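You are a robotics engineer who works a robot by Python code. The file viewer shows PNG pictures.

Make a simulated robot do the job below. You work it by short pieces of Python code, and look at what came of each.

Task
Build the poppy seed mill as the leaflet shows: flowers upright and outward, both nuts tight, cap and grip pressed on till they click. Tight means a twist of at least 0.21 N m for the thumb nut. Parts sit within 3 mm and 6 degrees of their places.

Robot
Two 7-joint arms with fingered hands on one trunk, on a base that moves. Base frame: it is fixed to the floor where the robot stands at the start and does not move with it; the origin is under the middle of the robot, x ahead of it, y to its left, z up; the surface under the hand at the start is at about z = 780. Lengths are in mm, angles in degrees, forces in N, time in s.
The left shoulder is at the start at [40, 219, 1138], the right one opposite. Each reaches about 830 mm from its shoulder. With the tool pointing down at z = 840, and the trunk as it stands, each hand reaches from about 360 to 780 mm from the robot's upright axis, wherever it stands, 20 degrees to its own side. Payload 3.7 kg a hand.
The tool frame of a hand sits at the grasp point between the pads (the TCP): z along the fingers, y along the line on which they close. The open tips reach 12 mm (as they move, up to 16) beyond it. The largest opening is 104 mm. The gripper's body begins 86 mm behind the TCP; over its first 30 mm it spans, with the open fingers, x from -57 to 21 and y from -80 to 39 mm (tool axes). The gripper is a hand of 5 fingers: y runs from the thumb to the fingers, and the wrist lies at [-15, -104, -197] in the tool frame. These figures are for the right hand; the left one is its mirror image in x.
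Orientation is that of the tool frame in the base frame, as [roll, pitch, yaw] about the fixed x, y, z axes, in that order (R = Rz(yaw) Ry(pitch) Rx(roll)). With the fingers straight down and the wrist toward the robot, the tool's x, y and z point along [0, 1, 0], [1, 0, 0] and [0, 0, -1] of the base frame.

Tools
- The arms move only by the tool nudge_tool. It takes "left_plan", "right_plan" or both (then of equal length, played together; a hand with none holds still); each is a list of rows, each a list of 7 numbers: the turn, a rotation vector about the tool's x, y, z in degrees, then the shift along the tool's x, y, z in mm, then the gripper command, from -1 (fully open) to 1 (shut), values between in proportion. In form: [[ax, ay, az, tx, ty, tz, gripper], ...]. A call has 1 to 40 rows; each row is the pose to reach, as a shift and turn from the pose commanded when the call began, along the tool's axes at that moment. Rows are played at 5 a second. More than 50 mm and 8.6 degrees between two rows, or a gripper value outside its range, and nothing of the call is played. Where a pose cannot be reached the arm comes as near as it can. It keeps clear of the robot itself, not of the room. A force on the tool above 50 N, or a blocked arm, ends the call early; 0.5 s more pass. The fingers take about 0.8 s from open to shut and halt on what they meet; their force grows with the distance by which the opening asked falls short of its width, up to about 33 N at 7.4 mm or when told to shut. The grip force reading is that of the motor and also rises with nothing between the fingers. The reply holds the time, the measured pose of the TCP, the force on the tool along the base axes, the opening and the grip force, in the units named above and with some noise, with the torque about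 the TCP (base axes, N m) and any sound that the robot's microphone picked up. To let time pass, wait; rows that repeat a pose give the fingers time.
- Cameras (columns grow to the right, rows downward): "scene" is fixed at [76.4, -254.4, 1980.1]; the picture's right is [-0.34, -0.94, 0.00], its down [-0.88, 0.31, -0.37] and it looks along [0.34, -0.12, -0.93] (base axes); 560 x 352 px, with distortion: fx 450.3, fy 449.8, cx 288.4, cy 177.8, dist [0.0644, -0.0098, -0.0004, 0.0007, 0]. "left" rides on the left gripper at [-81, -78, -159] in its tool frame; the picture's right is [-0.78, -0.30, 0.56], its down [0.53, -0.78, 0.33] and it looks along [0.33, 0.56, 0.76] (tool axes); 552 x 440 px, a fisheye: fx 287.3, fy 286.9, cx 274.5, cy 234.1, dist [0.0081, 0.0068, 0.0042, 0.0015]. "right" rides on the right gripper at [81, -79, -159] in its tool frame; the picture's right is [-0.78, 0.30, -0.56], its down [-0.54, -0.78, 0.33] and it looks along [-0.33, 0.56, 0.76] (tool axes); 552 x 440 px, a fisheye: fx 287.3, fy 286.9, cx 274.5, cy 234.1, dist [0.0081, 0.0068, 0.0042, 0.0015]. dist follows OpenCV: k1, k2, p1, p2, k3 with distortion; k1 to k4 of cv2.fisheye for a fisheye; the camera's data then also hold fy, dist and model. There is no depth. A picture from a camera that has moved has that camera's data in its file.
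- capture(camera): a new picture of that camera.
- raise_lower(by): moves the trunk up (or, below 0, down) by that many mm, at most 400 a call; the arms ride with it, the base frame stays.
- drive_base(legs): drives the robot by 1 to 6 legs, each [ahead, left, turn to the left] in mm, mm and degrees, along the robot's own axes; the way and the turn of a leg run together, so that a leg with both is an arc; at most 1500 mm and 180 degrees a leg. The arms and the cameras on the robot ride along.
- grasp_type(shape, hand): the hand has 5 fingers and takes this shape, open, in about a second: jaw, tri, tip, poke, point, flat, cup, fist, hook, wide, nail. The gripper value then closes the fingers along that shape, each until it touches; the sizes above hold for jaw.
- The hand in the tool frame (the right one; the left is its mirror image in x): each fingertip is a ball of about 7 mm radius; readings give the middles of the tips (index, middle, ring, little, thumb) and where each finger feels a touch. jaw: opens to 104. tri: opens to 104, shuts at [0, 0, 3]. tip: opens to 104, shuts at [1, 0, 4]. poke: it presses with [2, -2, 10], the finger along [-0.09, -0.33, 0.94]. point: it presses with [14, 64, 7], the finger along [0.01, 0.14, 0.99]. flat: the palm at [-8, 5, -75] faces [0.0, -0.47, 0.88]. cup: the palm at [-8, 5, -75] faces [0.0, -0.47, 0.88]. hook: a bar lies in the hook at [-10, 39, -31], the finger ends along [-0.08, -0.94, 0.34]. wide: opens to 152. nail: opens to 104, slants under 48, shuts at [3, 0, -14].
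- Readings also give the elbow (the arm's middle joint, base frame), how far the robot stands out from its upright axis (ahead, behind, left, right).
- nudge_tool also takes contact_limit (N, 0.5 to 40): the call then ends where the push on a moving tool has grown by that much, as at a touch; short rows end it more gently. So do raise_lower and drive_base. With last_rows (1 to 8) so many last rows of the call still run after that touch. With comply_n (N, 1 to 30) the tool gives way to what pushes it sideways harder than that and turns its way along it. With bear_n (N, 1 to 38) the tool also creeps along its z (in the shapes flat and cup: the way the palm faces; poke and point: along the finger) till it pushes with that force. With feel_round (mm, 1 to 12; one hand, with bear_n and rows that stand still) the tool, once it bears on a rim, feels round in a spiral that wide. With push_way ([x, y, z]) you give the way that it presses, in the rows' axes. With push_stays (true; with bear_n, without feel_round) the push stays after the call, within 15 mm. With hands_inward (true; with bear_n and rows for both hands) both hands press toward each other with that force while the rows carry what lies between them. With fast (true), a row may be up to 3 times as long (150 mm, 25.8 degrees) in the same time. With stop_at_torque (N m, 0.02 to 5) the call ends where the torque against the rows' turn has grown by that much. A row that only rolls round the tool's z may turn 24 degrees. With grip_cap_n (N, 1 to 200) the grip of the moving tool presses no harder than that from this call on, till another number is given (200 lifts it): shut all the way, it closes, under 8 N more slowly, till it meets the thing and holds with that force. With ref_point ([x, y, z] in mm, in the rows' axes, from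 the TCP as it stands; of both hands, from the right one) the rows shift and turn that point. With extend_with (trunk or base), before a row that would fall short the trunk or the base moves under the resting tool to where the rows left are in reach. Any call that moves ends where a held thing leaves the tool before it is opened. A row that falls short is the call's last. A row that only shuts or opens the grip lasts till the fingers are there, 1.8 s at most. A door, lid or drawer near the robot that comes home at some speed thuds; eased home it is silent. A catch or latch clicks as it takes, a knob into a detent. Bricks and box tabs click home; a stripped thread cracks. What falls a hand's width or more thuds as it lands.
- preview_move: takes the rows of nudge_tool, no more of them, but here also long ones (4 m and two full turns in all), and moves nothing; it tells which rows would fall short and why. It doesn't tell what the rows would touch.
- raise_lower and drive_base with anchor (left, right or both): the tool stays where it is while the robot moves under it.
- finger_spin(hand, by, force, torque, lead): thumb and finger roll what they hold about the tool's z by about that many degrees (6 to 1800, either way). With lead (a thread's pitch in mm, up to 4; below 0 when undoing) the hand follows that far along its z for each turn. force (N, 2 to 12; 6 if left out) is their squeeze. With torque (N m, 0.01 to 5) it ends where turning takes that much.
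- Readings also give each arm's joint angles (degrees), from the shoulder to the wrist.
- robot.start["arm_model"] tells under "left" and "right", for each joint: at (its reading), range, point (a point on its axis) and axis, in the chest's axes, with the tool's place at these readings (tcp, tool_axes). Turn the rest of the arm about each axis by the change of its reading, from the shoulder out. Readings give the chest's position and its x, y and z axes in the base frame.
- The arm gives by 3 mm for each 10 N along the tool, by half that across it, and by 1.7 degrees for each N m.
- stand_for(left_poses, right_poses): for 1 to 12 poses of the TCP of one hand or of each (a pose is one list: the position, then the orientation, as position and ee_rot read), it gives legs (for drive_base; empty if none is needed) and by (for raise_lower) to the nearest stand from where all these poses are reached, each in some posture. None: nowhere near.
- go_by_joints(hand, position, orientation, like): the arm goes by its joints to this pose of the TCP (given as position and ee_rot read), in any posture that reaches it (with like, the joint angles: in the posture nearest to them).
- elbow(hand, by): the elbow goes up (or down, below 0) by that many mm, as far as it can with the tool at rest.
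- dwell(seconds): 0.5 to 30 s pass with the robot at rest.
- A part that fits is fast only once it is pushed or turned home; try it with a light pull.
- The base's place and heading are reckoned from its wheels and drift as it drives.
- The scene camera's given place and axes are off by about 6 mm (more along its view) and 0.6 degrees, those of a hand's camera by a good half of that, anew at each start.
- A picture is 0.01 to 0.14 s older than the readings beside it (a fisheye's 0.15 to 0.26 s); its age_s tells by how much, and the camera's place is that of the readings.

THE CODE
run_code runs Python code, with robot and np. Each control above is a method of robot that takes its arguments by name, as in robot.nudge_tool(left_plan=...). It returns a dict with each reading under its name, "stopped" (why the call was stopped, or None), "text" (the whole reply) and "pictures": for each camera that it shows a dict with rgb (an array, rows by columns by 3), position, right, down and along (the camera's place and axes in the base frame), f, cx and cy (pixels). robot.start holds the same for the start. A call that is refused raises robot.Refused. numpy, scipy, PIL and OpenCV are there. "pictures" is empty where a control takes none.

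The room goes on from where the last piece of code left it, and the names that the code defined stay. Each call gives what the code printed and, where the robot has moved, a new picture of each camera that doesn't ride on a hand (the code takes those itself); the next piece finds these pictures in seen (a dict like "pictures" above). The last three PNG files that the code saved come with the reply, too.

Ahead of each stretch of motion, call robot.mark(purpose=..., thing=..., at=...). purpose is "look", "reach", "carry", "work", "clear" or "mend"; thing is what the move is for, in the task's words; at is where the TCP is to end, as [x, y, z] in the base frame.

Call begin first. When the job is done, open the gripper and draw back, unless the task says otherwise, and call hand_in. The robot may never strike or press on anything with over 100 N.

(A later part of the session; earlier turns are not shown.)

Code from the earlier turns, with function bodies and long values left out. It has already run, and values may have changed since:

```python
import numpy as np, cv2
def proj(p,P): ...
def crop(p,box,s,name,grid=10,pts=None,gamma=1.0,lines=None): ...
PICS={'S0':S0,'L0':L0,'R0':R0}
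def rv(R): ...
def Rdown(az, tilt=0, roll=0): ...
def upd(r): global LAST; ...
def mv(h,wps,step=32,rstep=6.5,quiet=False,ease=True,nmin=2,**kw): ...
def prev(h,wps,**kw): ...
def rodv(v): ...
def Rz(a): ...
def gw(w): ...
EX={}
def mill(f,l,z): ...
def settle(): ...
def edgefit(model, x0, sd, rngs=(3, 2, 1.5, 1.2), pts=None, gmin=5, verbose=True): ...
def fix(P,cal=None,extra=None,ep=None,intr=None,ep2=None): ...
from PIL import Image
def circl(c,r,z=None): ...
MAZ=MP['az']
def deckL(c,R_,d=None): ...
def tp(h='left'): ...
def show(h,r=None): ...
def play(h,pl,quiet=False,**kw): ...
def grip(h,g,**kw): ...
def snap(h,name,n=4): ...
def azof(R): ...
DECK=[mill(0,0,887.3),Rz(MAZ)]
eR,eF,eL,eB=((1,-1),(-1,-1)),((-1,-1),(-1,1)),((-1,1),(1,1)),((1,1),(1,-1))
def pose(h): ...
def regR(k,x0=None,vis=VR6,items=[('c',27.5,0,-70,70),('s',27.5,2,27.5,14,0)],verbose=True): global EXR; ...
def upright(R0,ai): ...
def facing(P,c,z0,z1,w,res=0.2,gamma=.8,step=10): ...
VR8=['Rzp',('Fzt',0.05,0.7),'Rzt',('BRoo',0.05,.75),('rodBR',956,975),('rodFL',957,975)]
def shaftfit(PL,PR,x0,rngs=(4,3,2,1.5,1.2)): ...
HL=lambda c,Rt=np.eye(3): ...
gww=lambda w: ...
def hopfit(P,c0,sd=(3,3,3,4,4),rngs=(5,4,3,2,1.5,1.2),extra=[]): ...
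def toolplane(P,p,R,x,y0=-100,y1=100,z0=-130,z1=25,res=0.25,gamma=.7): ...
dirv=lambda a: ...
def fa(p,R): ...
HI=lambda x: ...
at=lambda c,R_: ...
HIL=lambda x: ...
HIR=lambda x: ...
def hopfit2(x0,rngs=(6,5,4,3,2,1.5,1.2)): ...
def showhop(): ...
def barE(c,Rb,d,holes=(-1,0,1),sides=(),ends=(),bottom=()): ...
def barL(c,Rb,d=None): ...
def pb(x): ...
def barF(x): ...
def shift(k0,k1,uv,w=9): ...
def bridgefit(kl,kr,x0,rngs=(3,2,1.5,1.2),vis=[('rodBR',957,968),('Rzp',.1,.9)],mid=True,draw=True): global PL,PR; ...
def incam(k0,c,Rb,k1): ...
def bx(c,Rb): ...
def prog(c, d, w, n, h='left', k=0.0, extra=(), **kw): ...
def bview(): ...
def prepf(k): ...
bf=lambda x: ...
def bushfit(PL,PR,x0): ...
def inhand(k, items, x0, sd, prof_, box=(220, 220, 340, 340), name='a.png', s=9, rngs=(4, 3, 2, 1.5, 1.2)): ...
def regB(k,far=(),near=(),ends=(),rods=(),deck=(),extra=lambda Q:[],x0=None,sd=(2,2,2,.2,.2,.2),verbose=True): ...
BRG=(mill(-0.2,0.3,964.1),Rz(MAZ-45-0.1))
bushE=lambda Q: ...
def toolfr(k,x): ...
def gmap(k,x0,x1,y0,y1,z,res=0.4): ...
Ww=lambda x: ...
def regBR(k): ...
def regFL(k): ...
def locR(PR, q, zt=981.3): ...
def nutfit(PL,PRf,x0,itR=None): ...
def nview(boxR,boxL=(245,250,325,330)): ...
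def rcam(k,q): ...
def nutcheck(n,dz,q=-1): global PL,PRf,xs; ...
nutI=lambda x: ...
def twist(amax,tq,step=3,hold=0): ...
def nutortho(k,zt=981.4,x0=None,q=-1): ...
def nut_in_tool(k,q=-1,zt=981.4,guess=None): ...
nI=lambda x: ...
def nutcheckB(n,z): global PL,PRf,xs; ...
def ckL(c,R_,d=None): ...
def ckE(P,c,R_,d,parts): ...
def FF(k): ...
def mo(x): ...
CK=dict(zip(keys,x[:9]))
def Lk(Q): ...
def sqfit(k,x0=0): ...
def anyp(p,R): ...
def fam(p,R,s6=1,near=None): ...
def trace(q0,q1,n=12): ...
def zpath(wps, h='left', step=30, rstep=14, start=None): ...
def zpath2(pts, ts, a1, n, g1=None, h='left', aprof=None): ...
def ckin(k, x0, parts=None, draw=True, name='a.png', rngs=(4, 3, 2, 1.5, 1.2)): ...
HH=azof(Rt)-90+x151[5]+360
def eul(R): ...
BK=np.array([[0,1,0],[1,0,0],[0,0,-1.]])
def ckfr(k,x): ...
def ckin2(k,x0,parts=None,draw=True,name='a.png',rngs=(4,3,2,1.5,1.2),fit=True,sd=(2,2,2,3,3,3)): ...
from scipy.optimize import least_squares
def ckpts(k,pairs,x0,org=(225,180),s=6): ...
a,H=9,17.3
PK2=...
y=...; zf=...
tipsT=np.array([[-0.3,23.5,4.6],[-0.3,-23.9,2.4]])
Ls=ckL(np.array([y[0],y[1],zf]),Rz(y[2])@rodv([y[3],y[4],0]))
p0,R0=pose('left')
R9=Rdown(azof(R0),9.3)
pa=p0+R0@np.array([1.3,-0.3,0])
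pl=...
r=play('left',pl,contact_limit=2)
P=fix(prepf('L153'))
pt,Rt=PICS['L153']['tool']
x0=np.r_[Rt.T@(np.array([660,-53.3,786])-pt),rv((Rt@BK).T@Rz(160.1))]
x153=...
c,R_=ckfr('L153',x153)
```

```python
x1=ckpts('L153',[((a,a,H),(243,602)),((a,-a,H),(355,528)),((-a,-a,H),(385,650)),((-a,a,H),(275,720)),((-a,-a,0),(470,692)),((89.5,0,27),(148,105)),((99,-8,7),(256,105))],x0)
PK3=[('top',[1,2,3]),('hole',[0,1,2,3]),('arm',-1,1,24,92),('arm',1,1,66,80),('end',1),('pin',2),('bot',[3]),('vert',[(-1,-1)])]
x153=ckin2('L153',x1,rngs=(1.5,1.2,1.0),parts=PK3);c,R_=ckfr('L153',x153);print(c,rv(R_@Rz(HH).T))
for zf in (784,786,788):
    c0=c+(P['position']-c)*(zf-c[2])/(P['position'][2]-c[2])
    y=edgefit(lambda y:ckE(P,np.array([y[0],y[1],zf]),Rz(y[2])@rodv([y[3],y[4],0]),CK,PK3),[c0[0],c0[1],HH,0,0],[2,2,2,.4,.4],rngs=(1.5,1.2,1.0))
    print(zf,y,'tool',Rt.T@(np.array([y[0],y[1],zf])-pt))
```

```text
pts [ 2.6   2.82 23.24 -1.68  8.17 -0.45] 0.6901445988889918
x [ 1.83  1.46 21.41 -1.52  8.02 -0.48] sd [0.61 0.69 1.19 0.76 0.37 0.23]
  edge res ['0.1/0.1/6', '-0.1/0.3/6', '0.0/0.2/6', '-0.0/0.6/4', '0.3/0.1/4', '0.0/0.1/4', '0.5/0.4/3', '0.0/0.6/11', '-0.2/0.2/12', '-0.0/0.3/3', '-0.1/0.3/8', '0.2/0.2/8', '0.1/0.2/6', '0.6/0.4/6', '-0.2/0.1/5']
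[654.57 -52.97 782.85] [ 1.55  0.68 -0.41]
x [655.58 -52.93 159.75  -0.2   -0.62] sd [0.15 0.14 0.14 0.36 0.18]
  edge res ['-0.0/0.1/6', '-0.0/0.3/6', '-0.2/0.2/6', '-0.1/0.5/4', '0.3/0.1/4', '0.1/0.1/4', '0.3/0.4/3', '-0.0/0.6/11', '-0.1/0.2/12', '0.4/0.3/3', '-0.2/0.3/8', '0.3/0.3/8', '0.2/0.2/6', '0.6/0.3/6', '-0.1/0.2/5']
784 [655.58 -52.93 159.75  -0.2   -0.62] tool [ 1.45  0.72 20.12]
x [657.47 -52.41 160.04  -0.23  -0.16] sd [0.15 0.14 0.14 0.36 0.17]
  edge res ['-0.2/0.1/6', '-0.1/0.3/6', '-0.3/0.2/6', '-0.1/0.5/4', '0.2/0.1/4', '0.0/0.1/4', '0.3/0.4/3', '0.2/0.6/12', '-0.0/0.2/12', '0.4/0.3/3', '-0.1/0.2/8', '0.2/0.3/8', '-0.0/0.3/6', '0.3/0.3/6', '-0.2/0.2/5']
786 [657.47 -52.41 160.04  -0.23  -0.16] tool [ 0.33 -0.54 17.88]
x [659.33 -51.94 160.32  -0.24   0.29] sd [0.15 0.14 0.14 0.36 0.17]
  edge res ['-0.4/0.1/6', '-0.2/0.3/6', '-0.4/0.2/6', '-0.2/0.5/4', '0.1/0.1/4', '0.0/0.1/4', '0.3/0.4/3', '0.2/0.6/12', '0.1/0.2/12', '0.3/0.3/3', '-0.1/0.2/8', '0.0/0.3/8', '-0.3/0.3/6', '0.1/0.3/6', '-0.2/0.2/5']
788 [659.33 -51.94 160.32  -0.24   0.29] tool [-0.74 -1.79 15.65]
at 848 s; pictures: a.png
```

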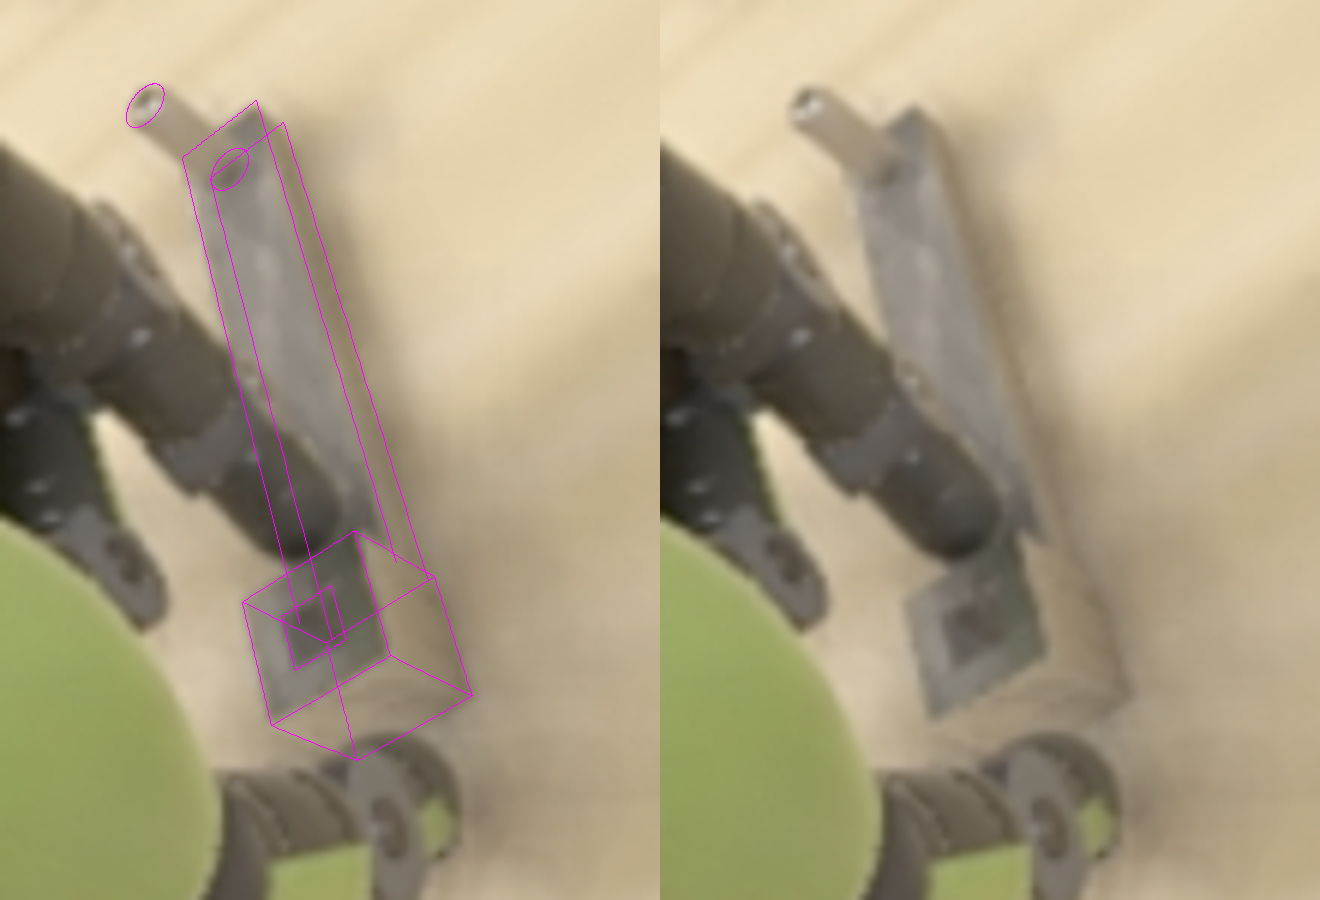

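```python
p0,R0=pose('left')
r=play('left',[(p0+[0,0,-2.0],R0,gw(25)),(p0+[0,0,-2.0],R0,gw(25))]);print(LAST.get('left_touch'))
grip('left',1,grip_cap_n=15)
settle();show('left');snap('left','L154');print(LAST.get('left_fingertips'))
x154=ckin2('L154',x153+[-1,-1,-4,0,0,0],rngs=(2.5,1.5,1.2,1.0),parts=[('top',[1,3]),('hole',[0,1,2,3]),('arm',-1,1,24,92),('arm',1,1,66,80),('end',1),('pin',2),('bot',[3])]);c,R_=ckfr('L154',x154);print(c,rv(R_@Rz(HH).T))
```

```text
t 848.2 stop  | left [660.  -52.7 803.6] mill [-60.7 488. ] F [0.2, -0.3, 2.6] T [0.03, 0.07, -0.04] w 22.9 gf 0.0
    left_touch : [[-2.4, 22.2, 12.5], None, None, None, None]
[[-2.4, 22.2, 12.5], None, None, None, None]
t 849.3 stop  | left [658.4 -54.2 804.6] mill [-61.1 485.8] F [-0.59, 1.53, 6.25] T [0.11, 0.16, 0.02] w 5.4 gf 13.8
    left_touch : [[-2.7, 15.0, 11.2], None, None, None, [-0.3, -10.5, 4.0]]
t 849.8 stop  | left [658.6 -54.2 804.5] mill [-60.9 485.9] F [-2.05, 1.1, 7.7] T [0.09, 0.22, 0.01] w 8.5 gf 14.7
    left_touch : [[-2.5, 12.1, 9.1], None, None, None, [-0.5, -9.3, 4.1]]
[[0.1, 11.9, 4.7], [8.0, -3.2, -52.0], [24.8, -6.9, -59.9], [35.6, -8.0, -64.9], [-0.2, -14.9, 3.6]]
x [ 0.21  0.16 18.5  -3.4  10.2  -0.3 ] sd [0.75 0.95 1.55 1.34 0.7  0.3 ]
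  edge res ['-', '0.3/0.3/4', '0.1/0.3/4', '0.6/0.6/3', '-0.2/0.4/2', '0.3/0.5/2', '-0.7/1.0/5', '0.3/0.2/12', '2.4/0.3/2', '-0.2/0.1/8', '0.1/0.4/8', '-', '-0.2/0.3/5']
[655.44 -53.36 786.27] [ 2.77 -1.7  -0.31]
at 850 s; pictures: scene, a.png
```

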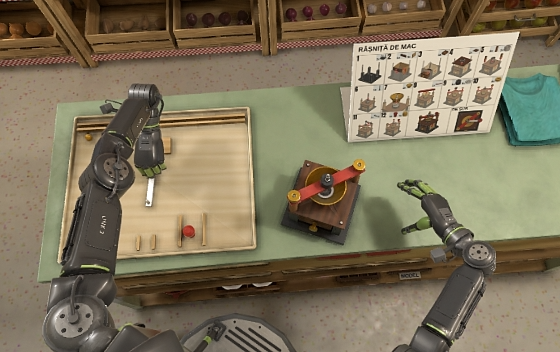

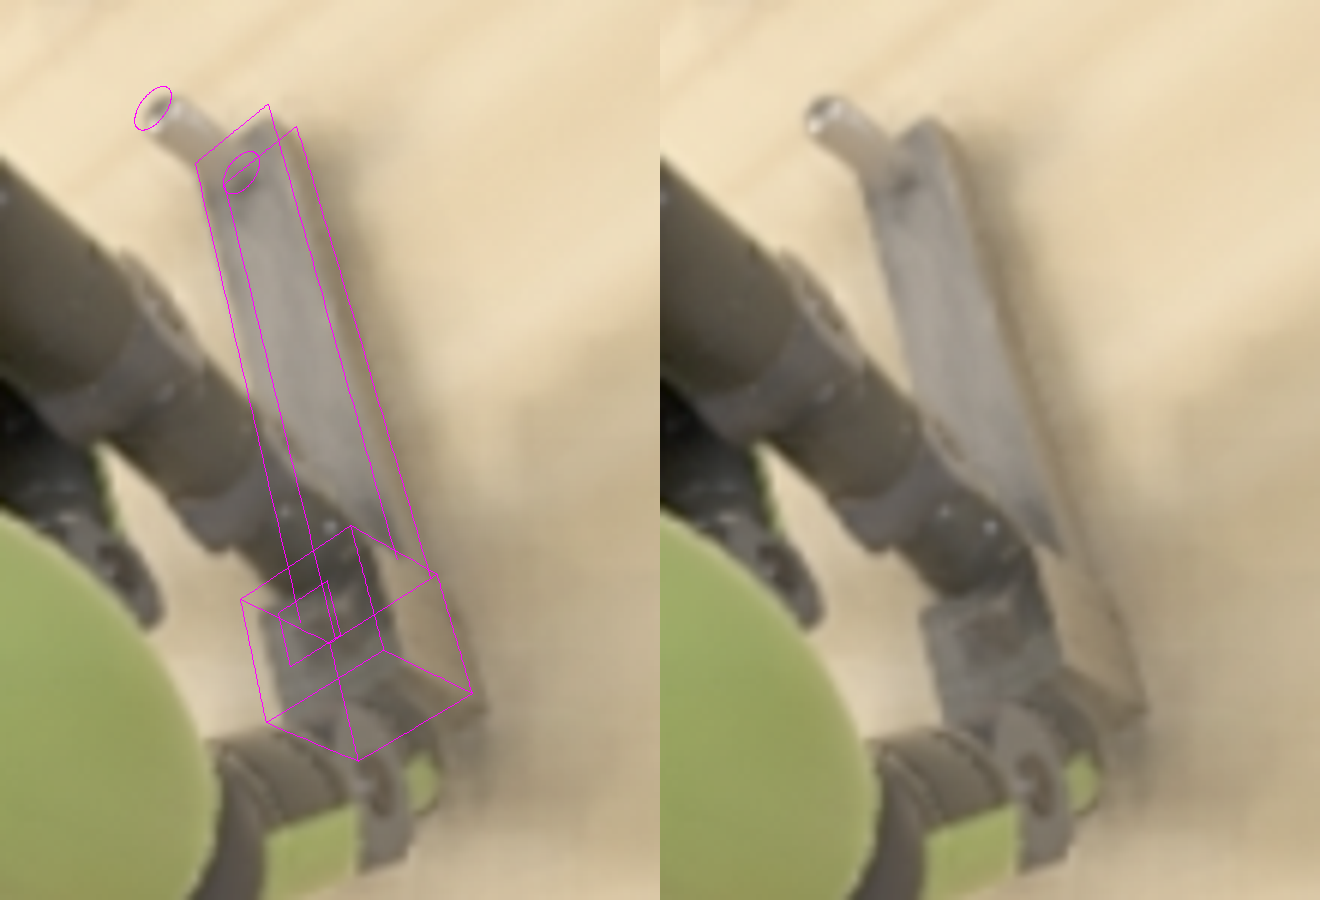

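```python
p0,R0=pose('left')
robot.mark(purpose='carry',thing='crank',at=[float(p0[0]),float(p0[1]),float(p0[2]+16)])
r=play('left',[(p0+[0,0,z],R0,1) for z in (2,5,10,16)])
settle();show('left');snap('left','L155');print(LAST.get('left_fingertips'))
upd(robot.dwell(seconds=1.5));show('left');snap('left','L156');print(LAST.get('left_fingertips'))
ims=[crop(fix(PICS[k]),(225,180,335,330),4,None,grid=0,gamma=.7) for k in('L154','L155','L156')]
im=Image.new('RGB',(1320,600));[im.paste(q,(440*i,0)) for i,q in enumerate(ims)];im.save('a.png')
```

```text
t 851.1 stop  | left [660.4 -53.6 816.5] mill [-59.8 487.5] F [0.2, 0.2, -0.3] T [-0.02, -0.03, 0.01] w 8.0 gf 15.2
    left_touch : [[-1.4, 7.6, 4.3], None, None, None, [-0.6, -10.0, 4.1]]
t 851.6 stop  | left [660.2 -53.3 816.7] mill [-60.1 487.6] F [-0.01, 0.05, -1.26] T [-0.02, -0.06, 0.01] w 8.0 gf 15.0
    left_touch : [[-0.8, 8.0, 4.9], None, None, None, [0.0, -9.4, 4.1]]
[[0.1, 11.9, 4.7], [8.1, -2.9, -57.7], [24.6, -5.6, -65.6], [37.1, -5.5, -70.1], [-0.2, -14.9, 3.6]]
t 853.1 stop  | left [660.2 -53.5 816.6] mill [-60.1 487.4] F [-0.16, 0.0, -1.36] T [0.01, -0.07, 0.05] w 8.0 gf 15.8
    left_touch : [[-1.4, 8.0, 4.9], None, None, None, [-0.8, -10.7, 3.9]]
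[[0.1, 11.9, 4.7], [8.1, -2.9, -57.7], [24.6, -5.6, -65.6], [37.1, -5.5, -70.1], [-0.2, -14.9, 3.6]]
at 853 s; pictures: scene, a.png
```

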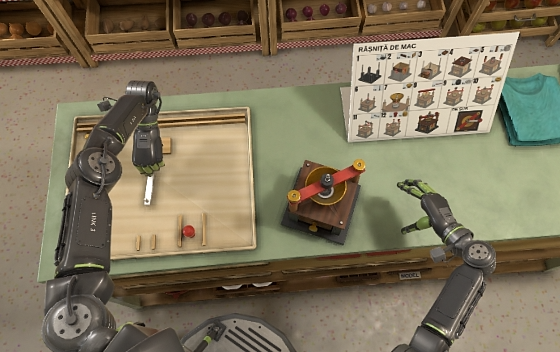

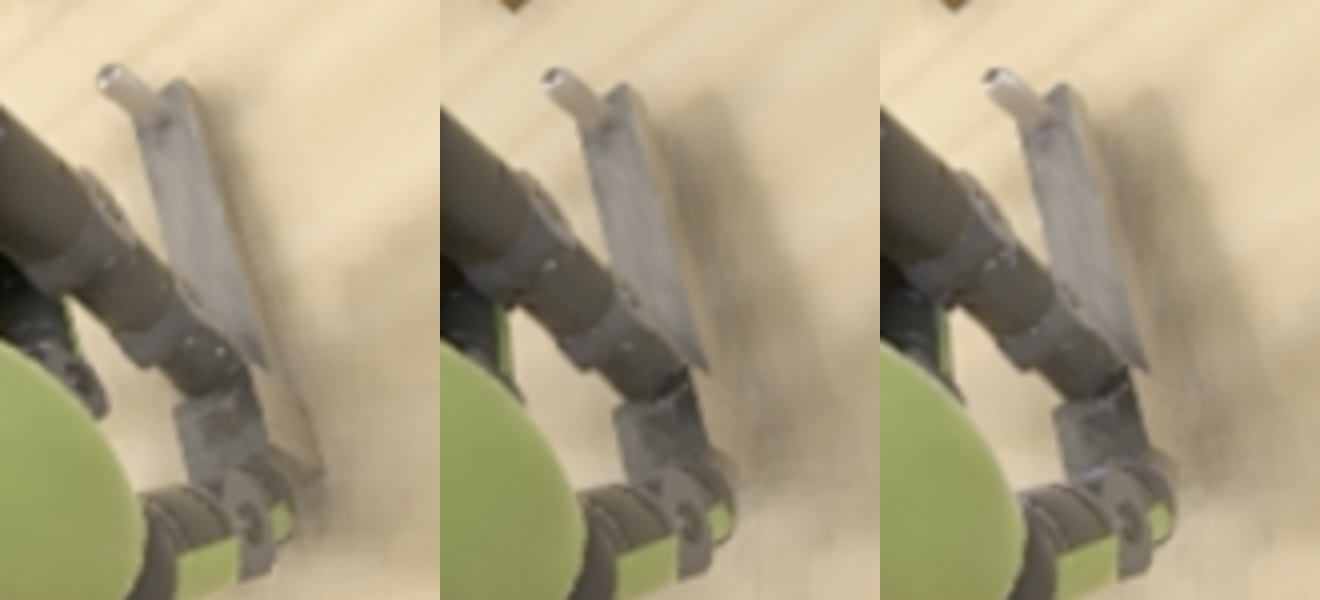

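```python
PK4=[('top',[1,3]),('arm',-1,1,14,92),('arm',1,1,68,80),('end',1),('pin',2)]
def cpx(u,v): return ((u-880)*1.5,v*1.5)
x1=ckpts('L156',[((a,a,H),cpx(1055,412)),((a,-a,H),cpx(1128,368)),((89.5,0,27),cpx(995,78)),((99,-8,7),cpx(1063,82)),((9,-8,7),cpx(1147,372))],np.array([0.3,-1.5,18.5,0,10,0]))
x156=ckin2('L156',x1,rngs=(1.5,1.2,1.0),parts=PK4,sd=(1,1,1,2,2,2));c,R_=ckfr('L156',x156);print(c,rv(R_@Rz(HH).T))
x155=ckin2('L155',x156,rngs=(1.5,1.2,1.0),parts=PK4,sd=(1,1,1,2,2,2),draw=False)
T9=lambda az:Rdown(az,10)
WP=[([655,-58,872],T9(163),1),([622,-130,985],T9(180),1),([540,-290,1058],T9(208),1),(mill(-3,30,1062),T9(234),1),(mill(0,0,1048),T9(237.8),1)]
prev('left',WP)
```

```text
pts [ 6.82  6.09 34.06 -0.66  6.77 -2.07] 2.646625459522852
x [ 6.73  6.27 33.28  0.6   7.17 -1.95] sd [0.52 0.91 0.84 0.99 0.83 0.46]
  edge res ['0.9/0.1/6', '0.2/0.1/6', '0.0/0.6/12', '0.2/0.1/12', '-0.4/0.9/4', '-0.4/0.3/7', '0.5/0.2/7', '0.4/0.2/5']
[647.11 -56.1  784.74] [-0.38  2.09 -1.69]
x [ 6.57  6.45 32.55  1.19  8.05 -1.59] sd [0.53 0.91 0.82 0.96 0.77 0.45]
  edge res ['0.7/0.2/6', '0.2/0.1/6', '-0.0/0.6/12', '0.2/0.1/12', '-0.5/0.1/3', '-0.3/0.3/7', '0.2/0.0/7', '0.7/0.2/5']
24 every row is in reach
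left fingertips at the last pose, as now bent (base frame): [[401.0, -486.0, 1045.0], [421.0, -469.0, 1105.0], [438.0, -474.0, 1111.0], [449.0, -480.0, 1116.0], [416.0, -463.0, 1042.0]]
at 853 s; pictures: scene, a.png
```

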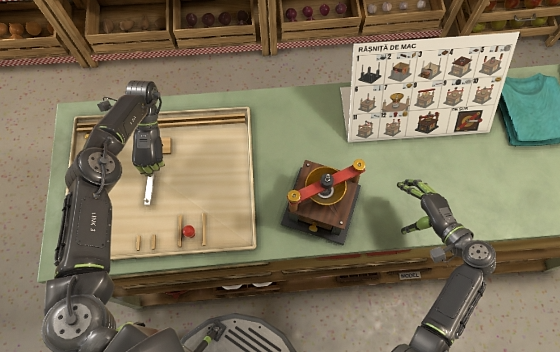

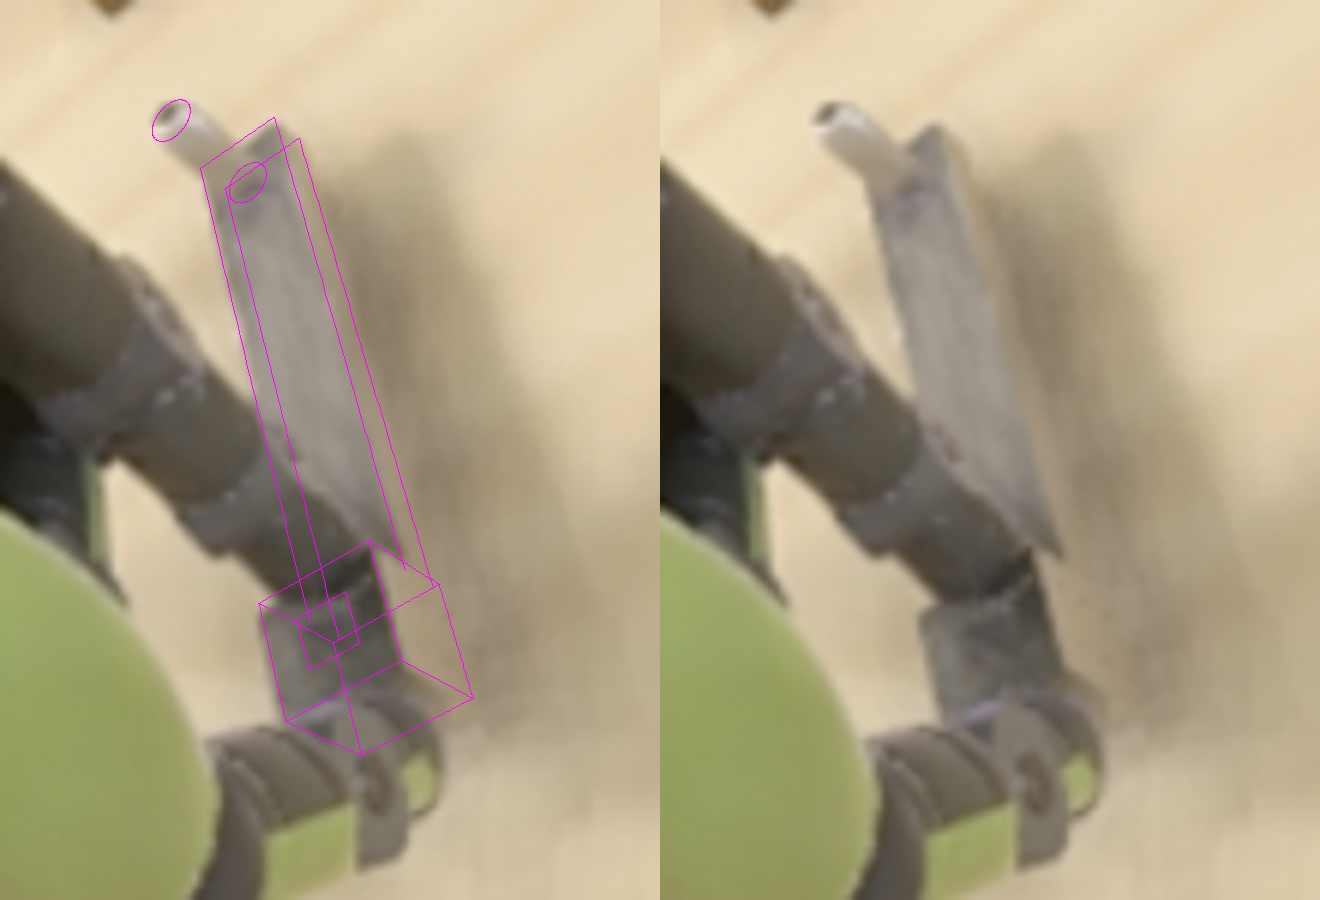

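```python
robot.mark(purpose='carry',thing='crank',at=[float(v) for v in mill(0,0,1048)])
mv('left',WP)
settle();show('left');snap('left','L157');snap('right','R157');print(LAST['left_joint angles'] if 'left_joint angles' in LAST else '')
Image.fromarray(PICS['L157']['rgb']).resize((1104,880)).save('a.png')
crop(fix(PICS['R157']),(20,0,220,150),6,'b.png',grid=0,gamma=.8)
```

```text
t 859.1 stop  | left [ 407.4 -473.8 1048. ] mill [-3.1  0.3] F [-0.4, 0.3, -1.7] T [0.02, -0.03, -0.02] w 8.2 gf 15.1
    left_touch : [[-1.0, 7.7, 5.0], None, None, None, [-4.8, -10.9, 4.7]]
t 859.6 stop  | left [ 408.1 -474.2 1049. ] mill [-2.2  0.4] F [0.02, -0.18, -1.54] T [0.06, -0.03, 0.03] w 8.3 gf 14.6
    left_touch : [[-1.8, 8.6, 4.8], None, None, None, [-3.7, -10.3, 3.4]]
[114.2, 26.4, -121.1, 76.7, -29.7, 38.7, 132.0]
at 860 s; pictures: scene, a.png, b.png
```

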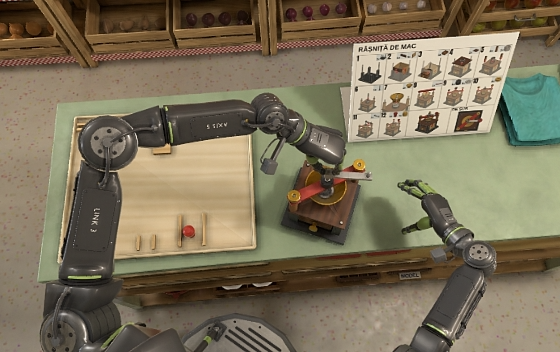

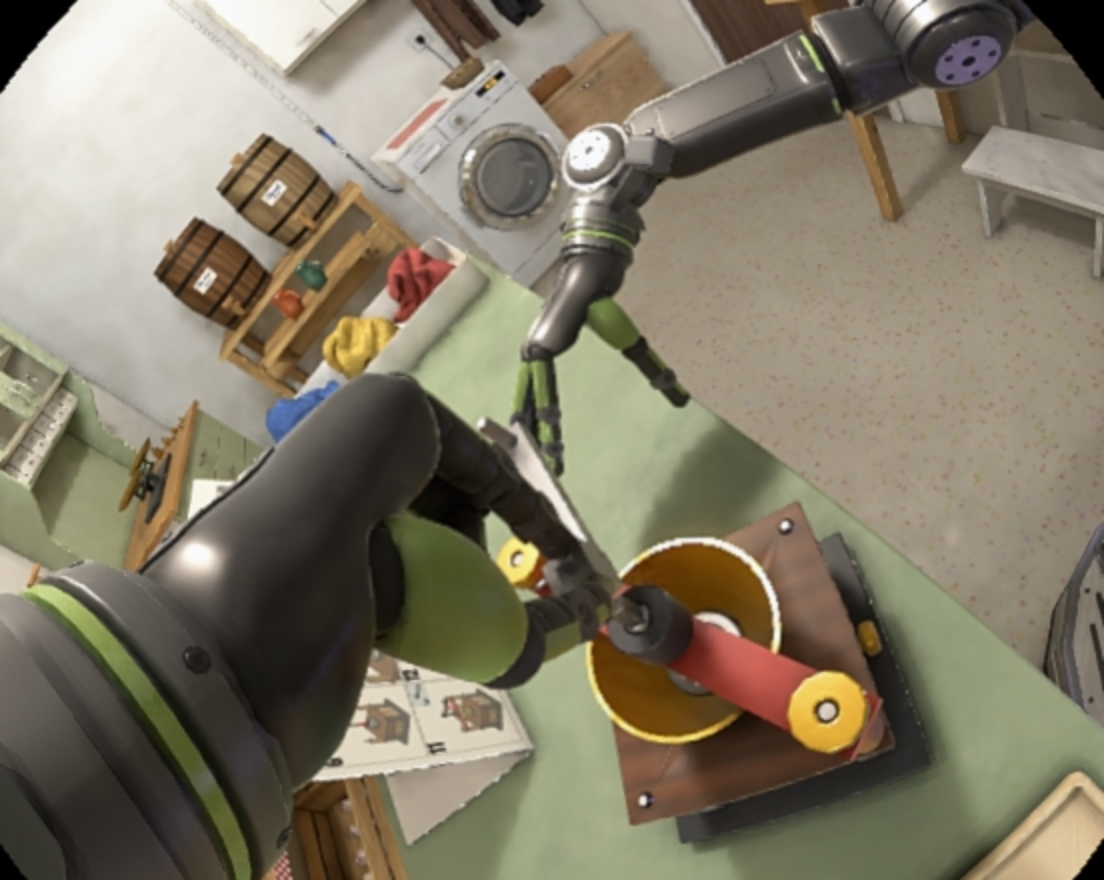

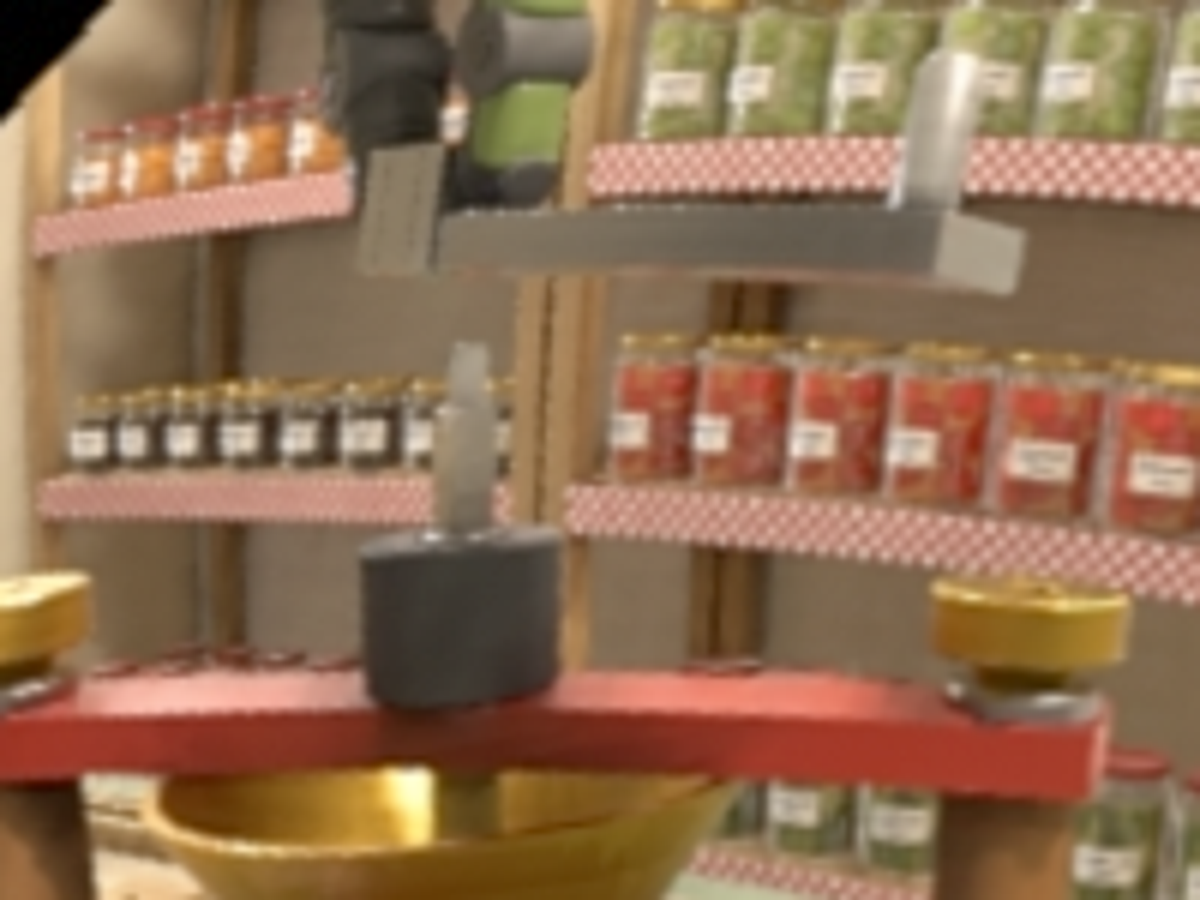

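```python
print(LAST['left_fingertips'])
crop(fix(PICS['L157']),(225,190,365,345),7,'a.png',grid=0,gamma=.7)
```

```text
[[-0.9, 11.8, 5.3], [8.1, -2.9, -57.7], [25.4, -4.3, -65.3], [37.0, -4.6, -71.3], [-4.2, -15.4, 2.2]]
at 860 s; pictures: a.png
```

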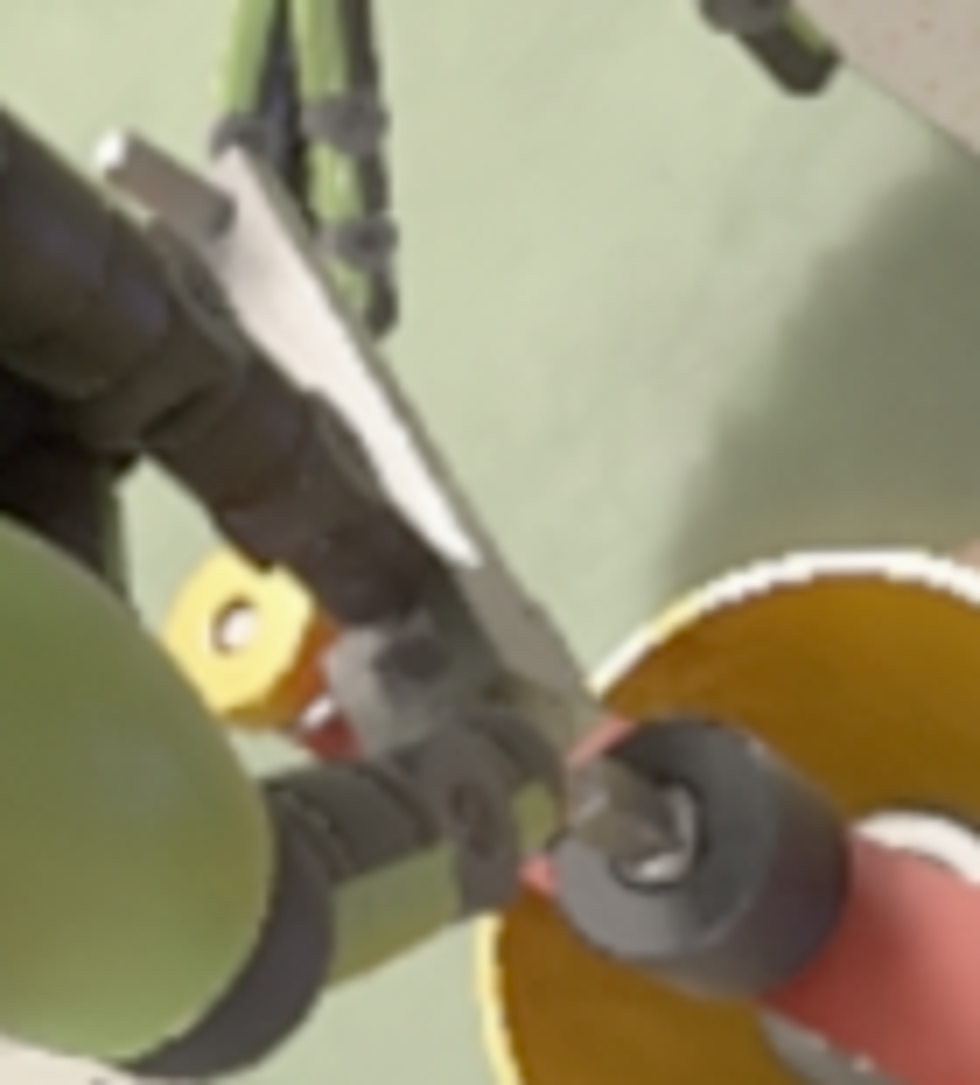

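```python
QR=regR('R157',vis=VR8[:4])
def shE(Q,top=False):
    it=[('s',16,967,16,983,0)]
    return it
QL=regB('L157',far=[(-70,-25)],near=[],ends=[],rods=[-1,1],deck=[(*eF,.05,.7)],extra=lambda Q:[])
SQ=Rz(MAZ+5.5)
def shL():
    c=mill(0,0.1,0);sq=lambda z:np.array([c+SQ@np.array([i*3.8,j*3.8,z]) for i,j in((1,1),(-1,1),(-1,-1),(1,-1),(1,1))])
    return [sq(988.5),sq(1007.5),circl(c+[0,0,1018],2.9),circl(c+[0,0,986],16),circl(mill(63,-63,981.5),14.4),circl(mill(-63,63,981.5),14.4),circl(mill(63,-63,981.5),3.3),circl(mill(-63,63,981.5),3.3)]+[np.array([sq(988.5)[i],sq(1007.5)[i]]) for i in range(4)]
crop(QL,(230,240,480,430),5,'a.png',grid=0,gamma=.7,lines=shL()+barL(*BRG)+deckL(*DECK))
crop(QR,(0,0,220,150),6,'b.png',grid=0,gamma=.8,lines=shL()+barL(*BRG))
```

```text
x [-2.04  0.13  2.21 -0.06  0.16  0.11] sd [0.55 0.49 0.44 0.09 0.1  0.09]
  edge res ['0.3/0.1/12', '0.4/0.7/12', '-0.2/0.1/12', '-0.1/0.2/12', '-0.1/0.4/14', '-0.3/0.6/14', '-0.7/0.4/12', '0.4/0.6/8', '0.1/0.1/8']
x [ 1.09  0.77  2.41 -0.16 -0.21 -0.  ] sd [0.7  0.83 0.6  0.16 0.12 0.16]
  edge res ['0.1/0.4/10', '-0.2/0.5/10', '-0.4/0.2/10', '0.0/0.5/14']
at 860 s; pictures: a.png, b.png
```

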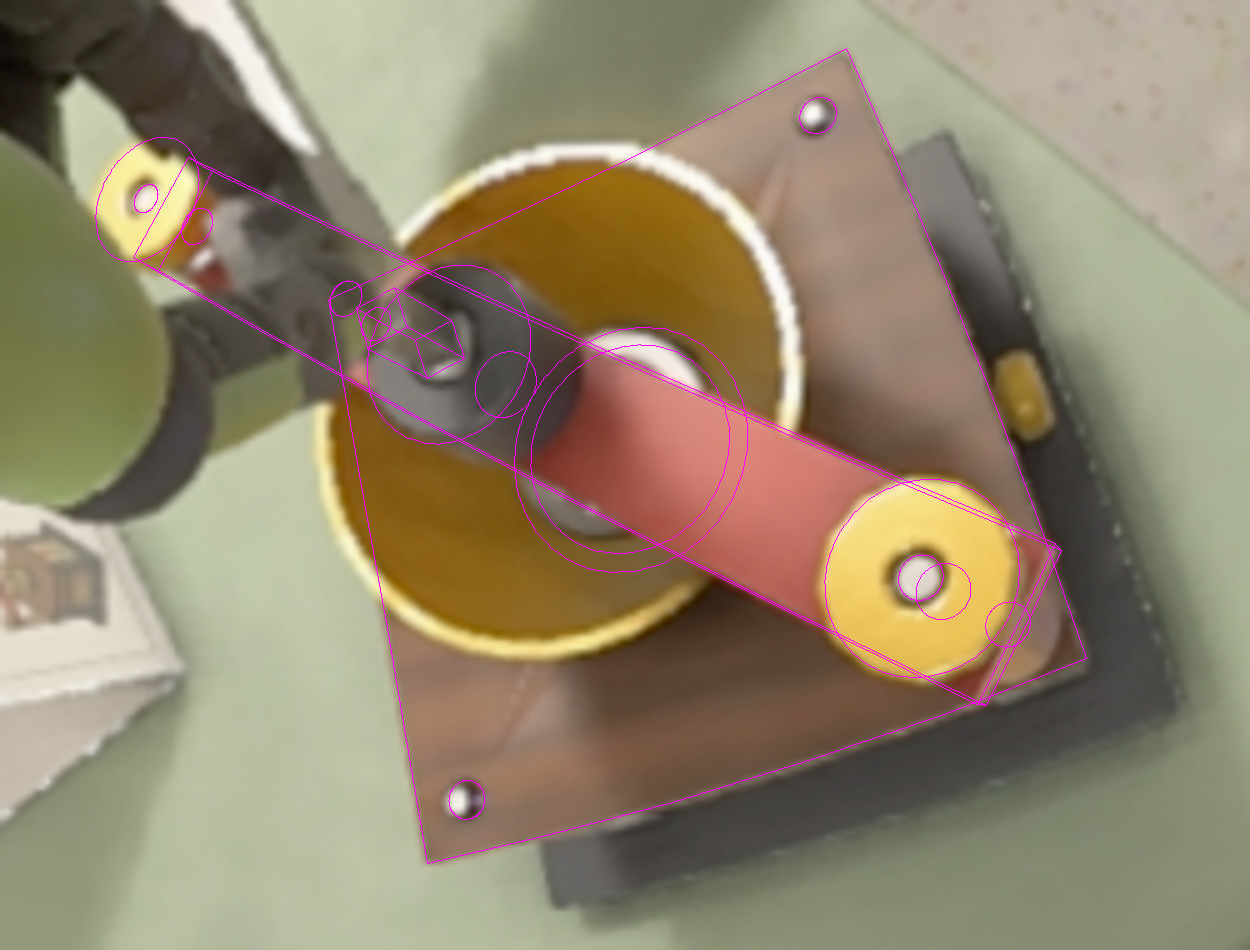

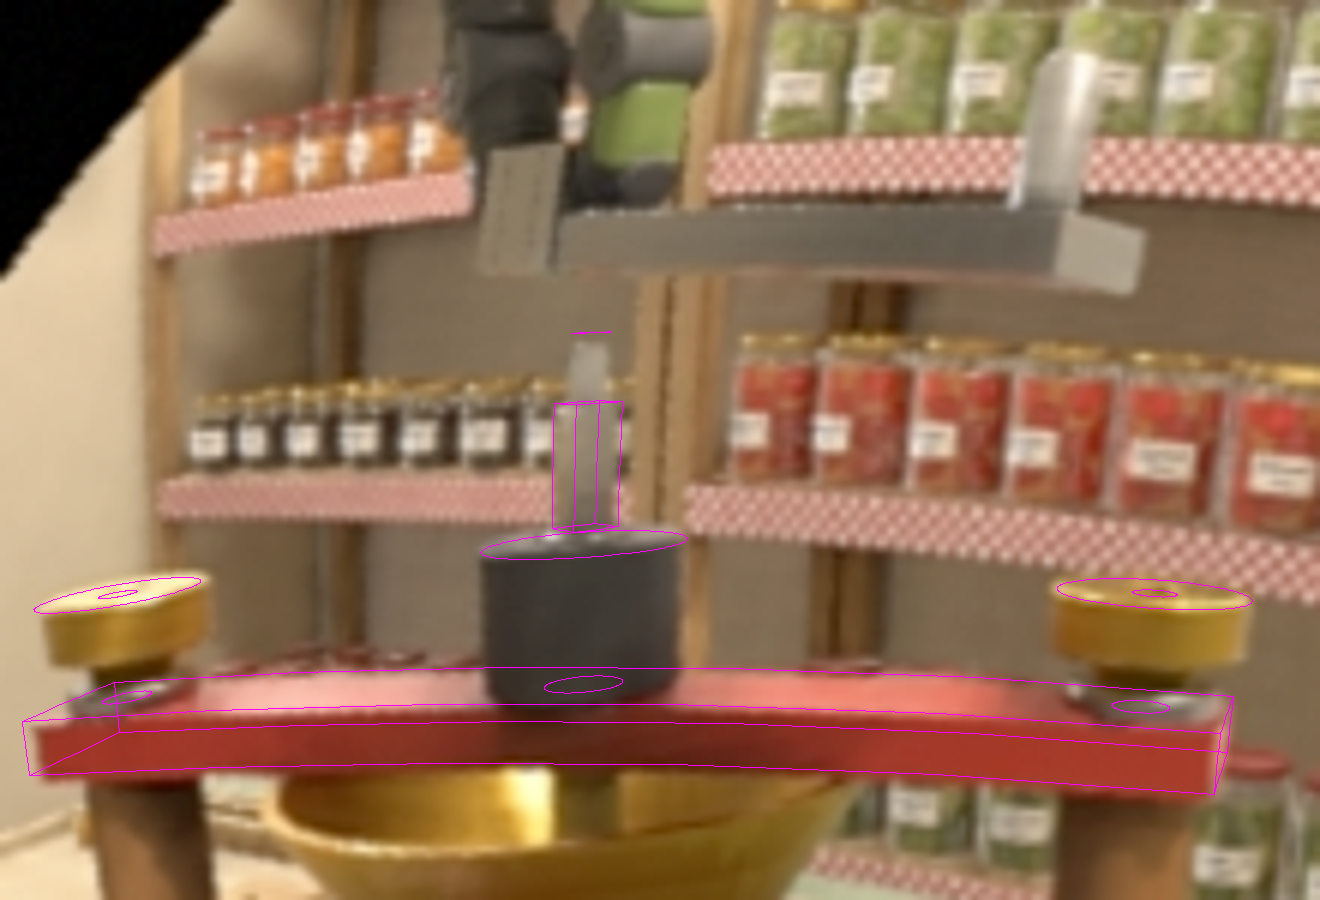

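```python
RK=Rz(MAZ-90+5.5)
def ckW(x): return mill(x[0],x[1],x[2]),RK@rodv([0,0,x[5]])@rodv([x[3],x[4],0])
def ckfitW(QL,QR,x0,pl,pr,rngs=(2,1.5,1.2),sd=(2,2,2,3,3,3)):
    return edgefit(lambda x:ckE(QL,*ckW(x),CK,pl)+ckE(QR,*ckW(x),CK,pr),x0,list(sd),rngs=rngs)
def ckdraw(QL,QR,x,name='a.png',bl=(225,190,345,340),br=(65,0,215,110),sh=True):
    Ls=ckL(*ckW(x))+(shL()[:3] if sh else [])
    A=crop(QL,bl,5,None,grid=0,gamma=.7,lines=Ls);B=crop(QR,br,6,None,grid=0,gamma=.8,lines=Ls)
    im=Image.new('RGB',(A.width+B.width,max(A.height,B.height)));im.paste(A,(0,0));im.paste(B,(A.width,0));im.save(name)
PRp=[((-9,-9,H),(488,150)),((9,-9,H),(563,145)),((-9,-9,0),(478,272)),((9,-9,0),(552,272)),((99,-8,7),(1063,210)),((99,8,7),(1145,230)),((99,8,0),(1135,295)),((99,-8,0),(1055,277)),((89.5,0,27),(1070,55))]
PLp=[((89.5,0,27),(112,152)),((99,-8,7),(232,148)),((9,-8,7),(480,565)),((0,0,H),(412,660)),((9,9,H),(328,665))]
def f(x):
    c,R_=ckW(x)
    return np.r_[(proj(QR,c+np.array([p[0] for p in PRp])@R_.T)-(np.array([p[1] for p in PRp])/6-.5)).ravel(),(proj(QL,c+np.array([p[0] for p in PLp])@R_.T)-(np.array([p[1] for p in PLp])/7-.5+[225,190])).ravel()]
o=least_squares(f,[0,0,1030,0,0,10]);print(o.x,o.fun.round(1))
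PL5=[('top',[1]),('hole',[0,1,2,3]),('arm',-1,1,14,92),('pin',1)]
PR5=[('top',[3]),('bot',[3]),('vert',[(-1,-1)]),('arm',-1,1,30,80),('arm',-1,0,14,92),('end',1),('end',0),('pin',1)]
xw=ckfitW(QL,QR,o.x,PL5,PR5);ckdraw(QL,QR,xw)
```

```text
[  -5.92   -0.54 1027.4    -3.84    1.09   11.24] [ 0.  -0.   0.1 -0.6 -0.8 -0.6 -0.9 -1.1  0.9  0.3  1.   0.6  0.7 -0.8  0.3 -0.7  1.5  0.1  1.1 -0.4  1.9 -1.   2.5  3.1  0.1  0.8 -0.8 -0.7]
x [  -5.32   -0.24 1027.59   -1.85    1.15   11.69] sd [0.19 0.19 0.22 0.9  0.16 0.14]
  edge res ['0.2/0.5/6', '0.0/0.9/4', '0.1/0.1/4', '-0.4/0.2/4', '0.1/0.6/4', '0.0/0.3/12', '-0.0/0.4/8', '-0.2/0.2/8', '-0.0/0.1/6', '1.0/0.7/6', '0.3/0.2/5', '-0.8/0.3/12', '0.4/0.3/12', '0.1/0.2/5', '1.5/0.1/2', '-0.6/0.7/7', '-0.0/0.6/7']
at 860 s; pictures: a.png
```

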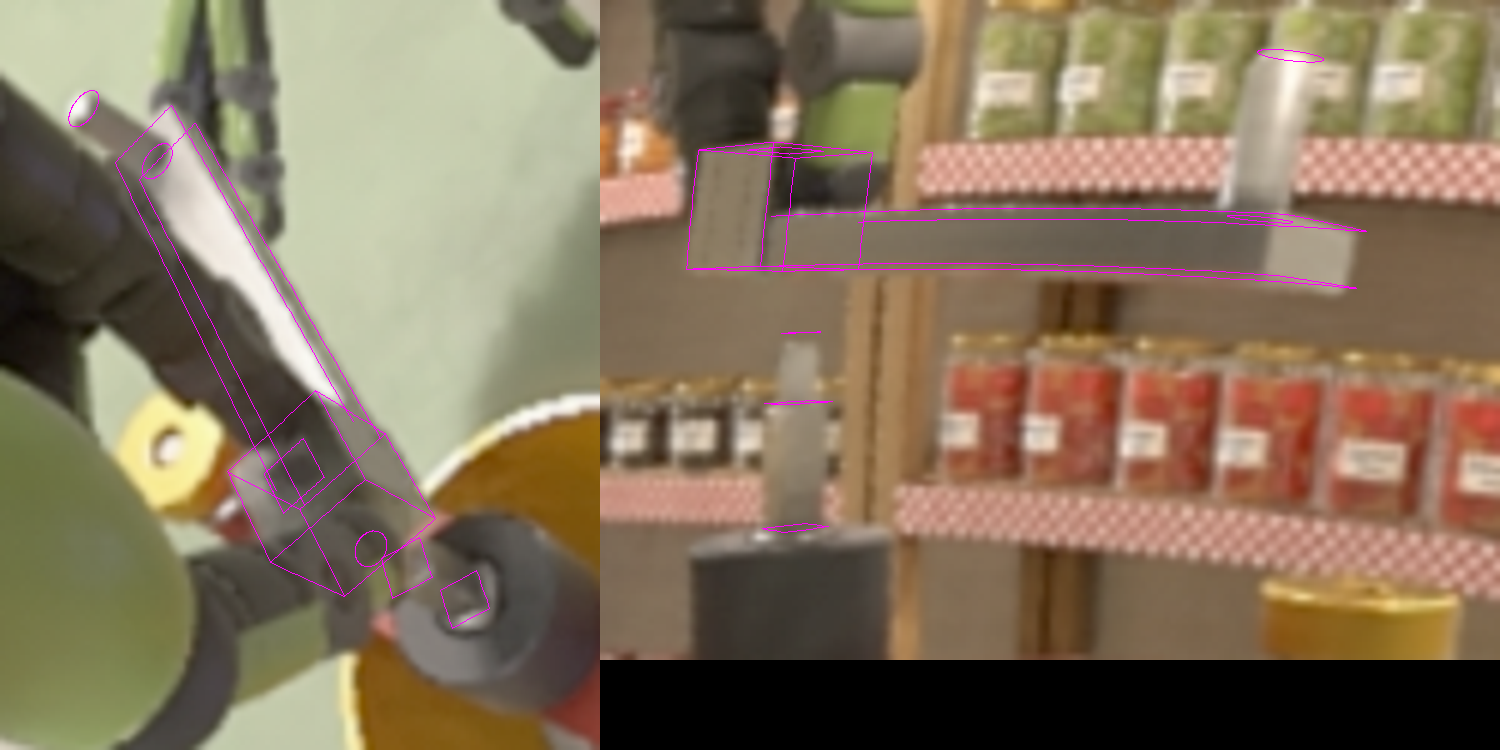

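```python
def ckmove(xw,xt,n=3,**kw):
    c,Rc=ckW(xw);ct,Rt_=ckW(xt);p0,R0=pose('left');pm=tp('left')[0];w=rv(Rt_@Rc.T);pl=[]
    for t in np.linspace(0,1,n+1)[1:]:
        W=rodv(w*t);pl.append((p0+(ct-c)*t+(W-np.eye(3))@(pm-c),W@R0,1))
    return play('left',pl,**kw)
xa=xw.copy();xa[3]=-3
robot.mark(purpose='carry',thing='crank',at=[float(v) for v in mill(0,0,1042)])
ckmove(xa,[-0.3,0.1,1021.5,0,0,0],n=4,grip_cap_n=12.5)
settle();show('left');snap('left','L158');snap('right','R158');print(LAST['left_fingertips'])
def ckall(n,x0,pl=PL5,pr=PR5,rngs=(3,2,1.5,1.2)):
    global QL,QR
    QR=regR('R%d'%n,vis=VR8[:4],verbose=False);QL=regB('L%d'%n,far=[(-70,-25)],rods=[-1],deck=[(*eF,.05,.7)],extra=bushE,x0=EX['L157'],verbose=False);print(EX['R%d'%n],EX['L%d'%n])
    x=ckfitW(QL,QR,x0,pl,pr,rngs=rngs);ckdraw(QL,QR,x);return x
xw=ckall(158,[-0.3,0.1,1021.5,0,0,0])
```

```text
t 860.9 stop  | left [ 411.7 -476.6 1042. ] mill [2.1 0.7] F [-0.3, 0.0, -1.3] T [0.01, -0.08, 0.02] w 8.3 gf 13.5
    left_touch : [[-5.4, 8.0, 4.9], None, None, None, [-2.5, -8.8, 3.9]]
t 861.4 stop  | left [ 411.8 -476.5 1042. ] mill [2.  0.8] F [0.01, 0.06, -0.69] T [0.04, -0.04, -0.03] w 8.1 gf 12.8
    left_touch : [[-5.1, 8.3, 5.3], None, None, None, [-4.4, -11.6, 3.9]]
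[[-6.3, 11.2, 4.5], [8.1, -2.9, -57.7], [25.4, -4.3, -65.3], [37.0, -4.6, -71.3], [-2.7, -15.0, 2.5]]
[-1.9  -0.1   0.99 -0.12  0.15  0.15] [ 0.14  0.09  0.75 -0.13 -0.16 -0.08]
x [   1.1     1.05 1022.64    3.06    1.05   -0.19] sd [0.27 0.25 0.26 1.18 0.25 0.21]
  edge res ['0.3/0.6/5', '0.0/0.3/4', '-0.7/0.4/2', '0.1/0.3/4', '-0.2/0.5/4', '0.0/0.8/10', '-0.1/0.3/8', '-0.1/1.0/6', '0.1/0.2/6', '0.7/0.6/6', '0.1/0.5/4', '-0.0/0.3/11', '-0.3/0.8/7', '-', '1.2/0.0/1', '0.1/0.3/8', '-0.2/0.4/7']
at 861 s; pictures: scene, a.png
```

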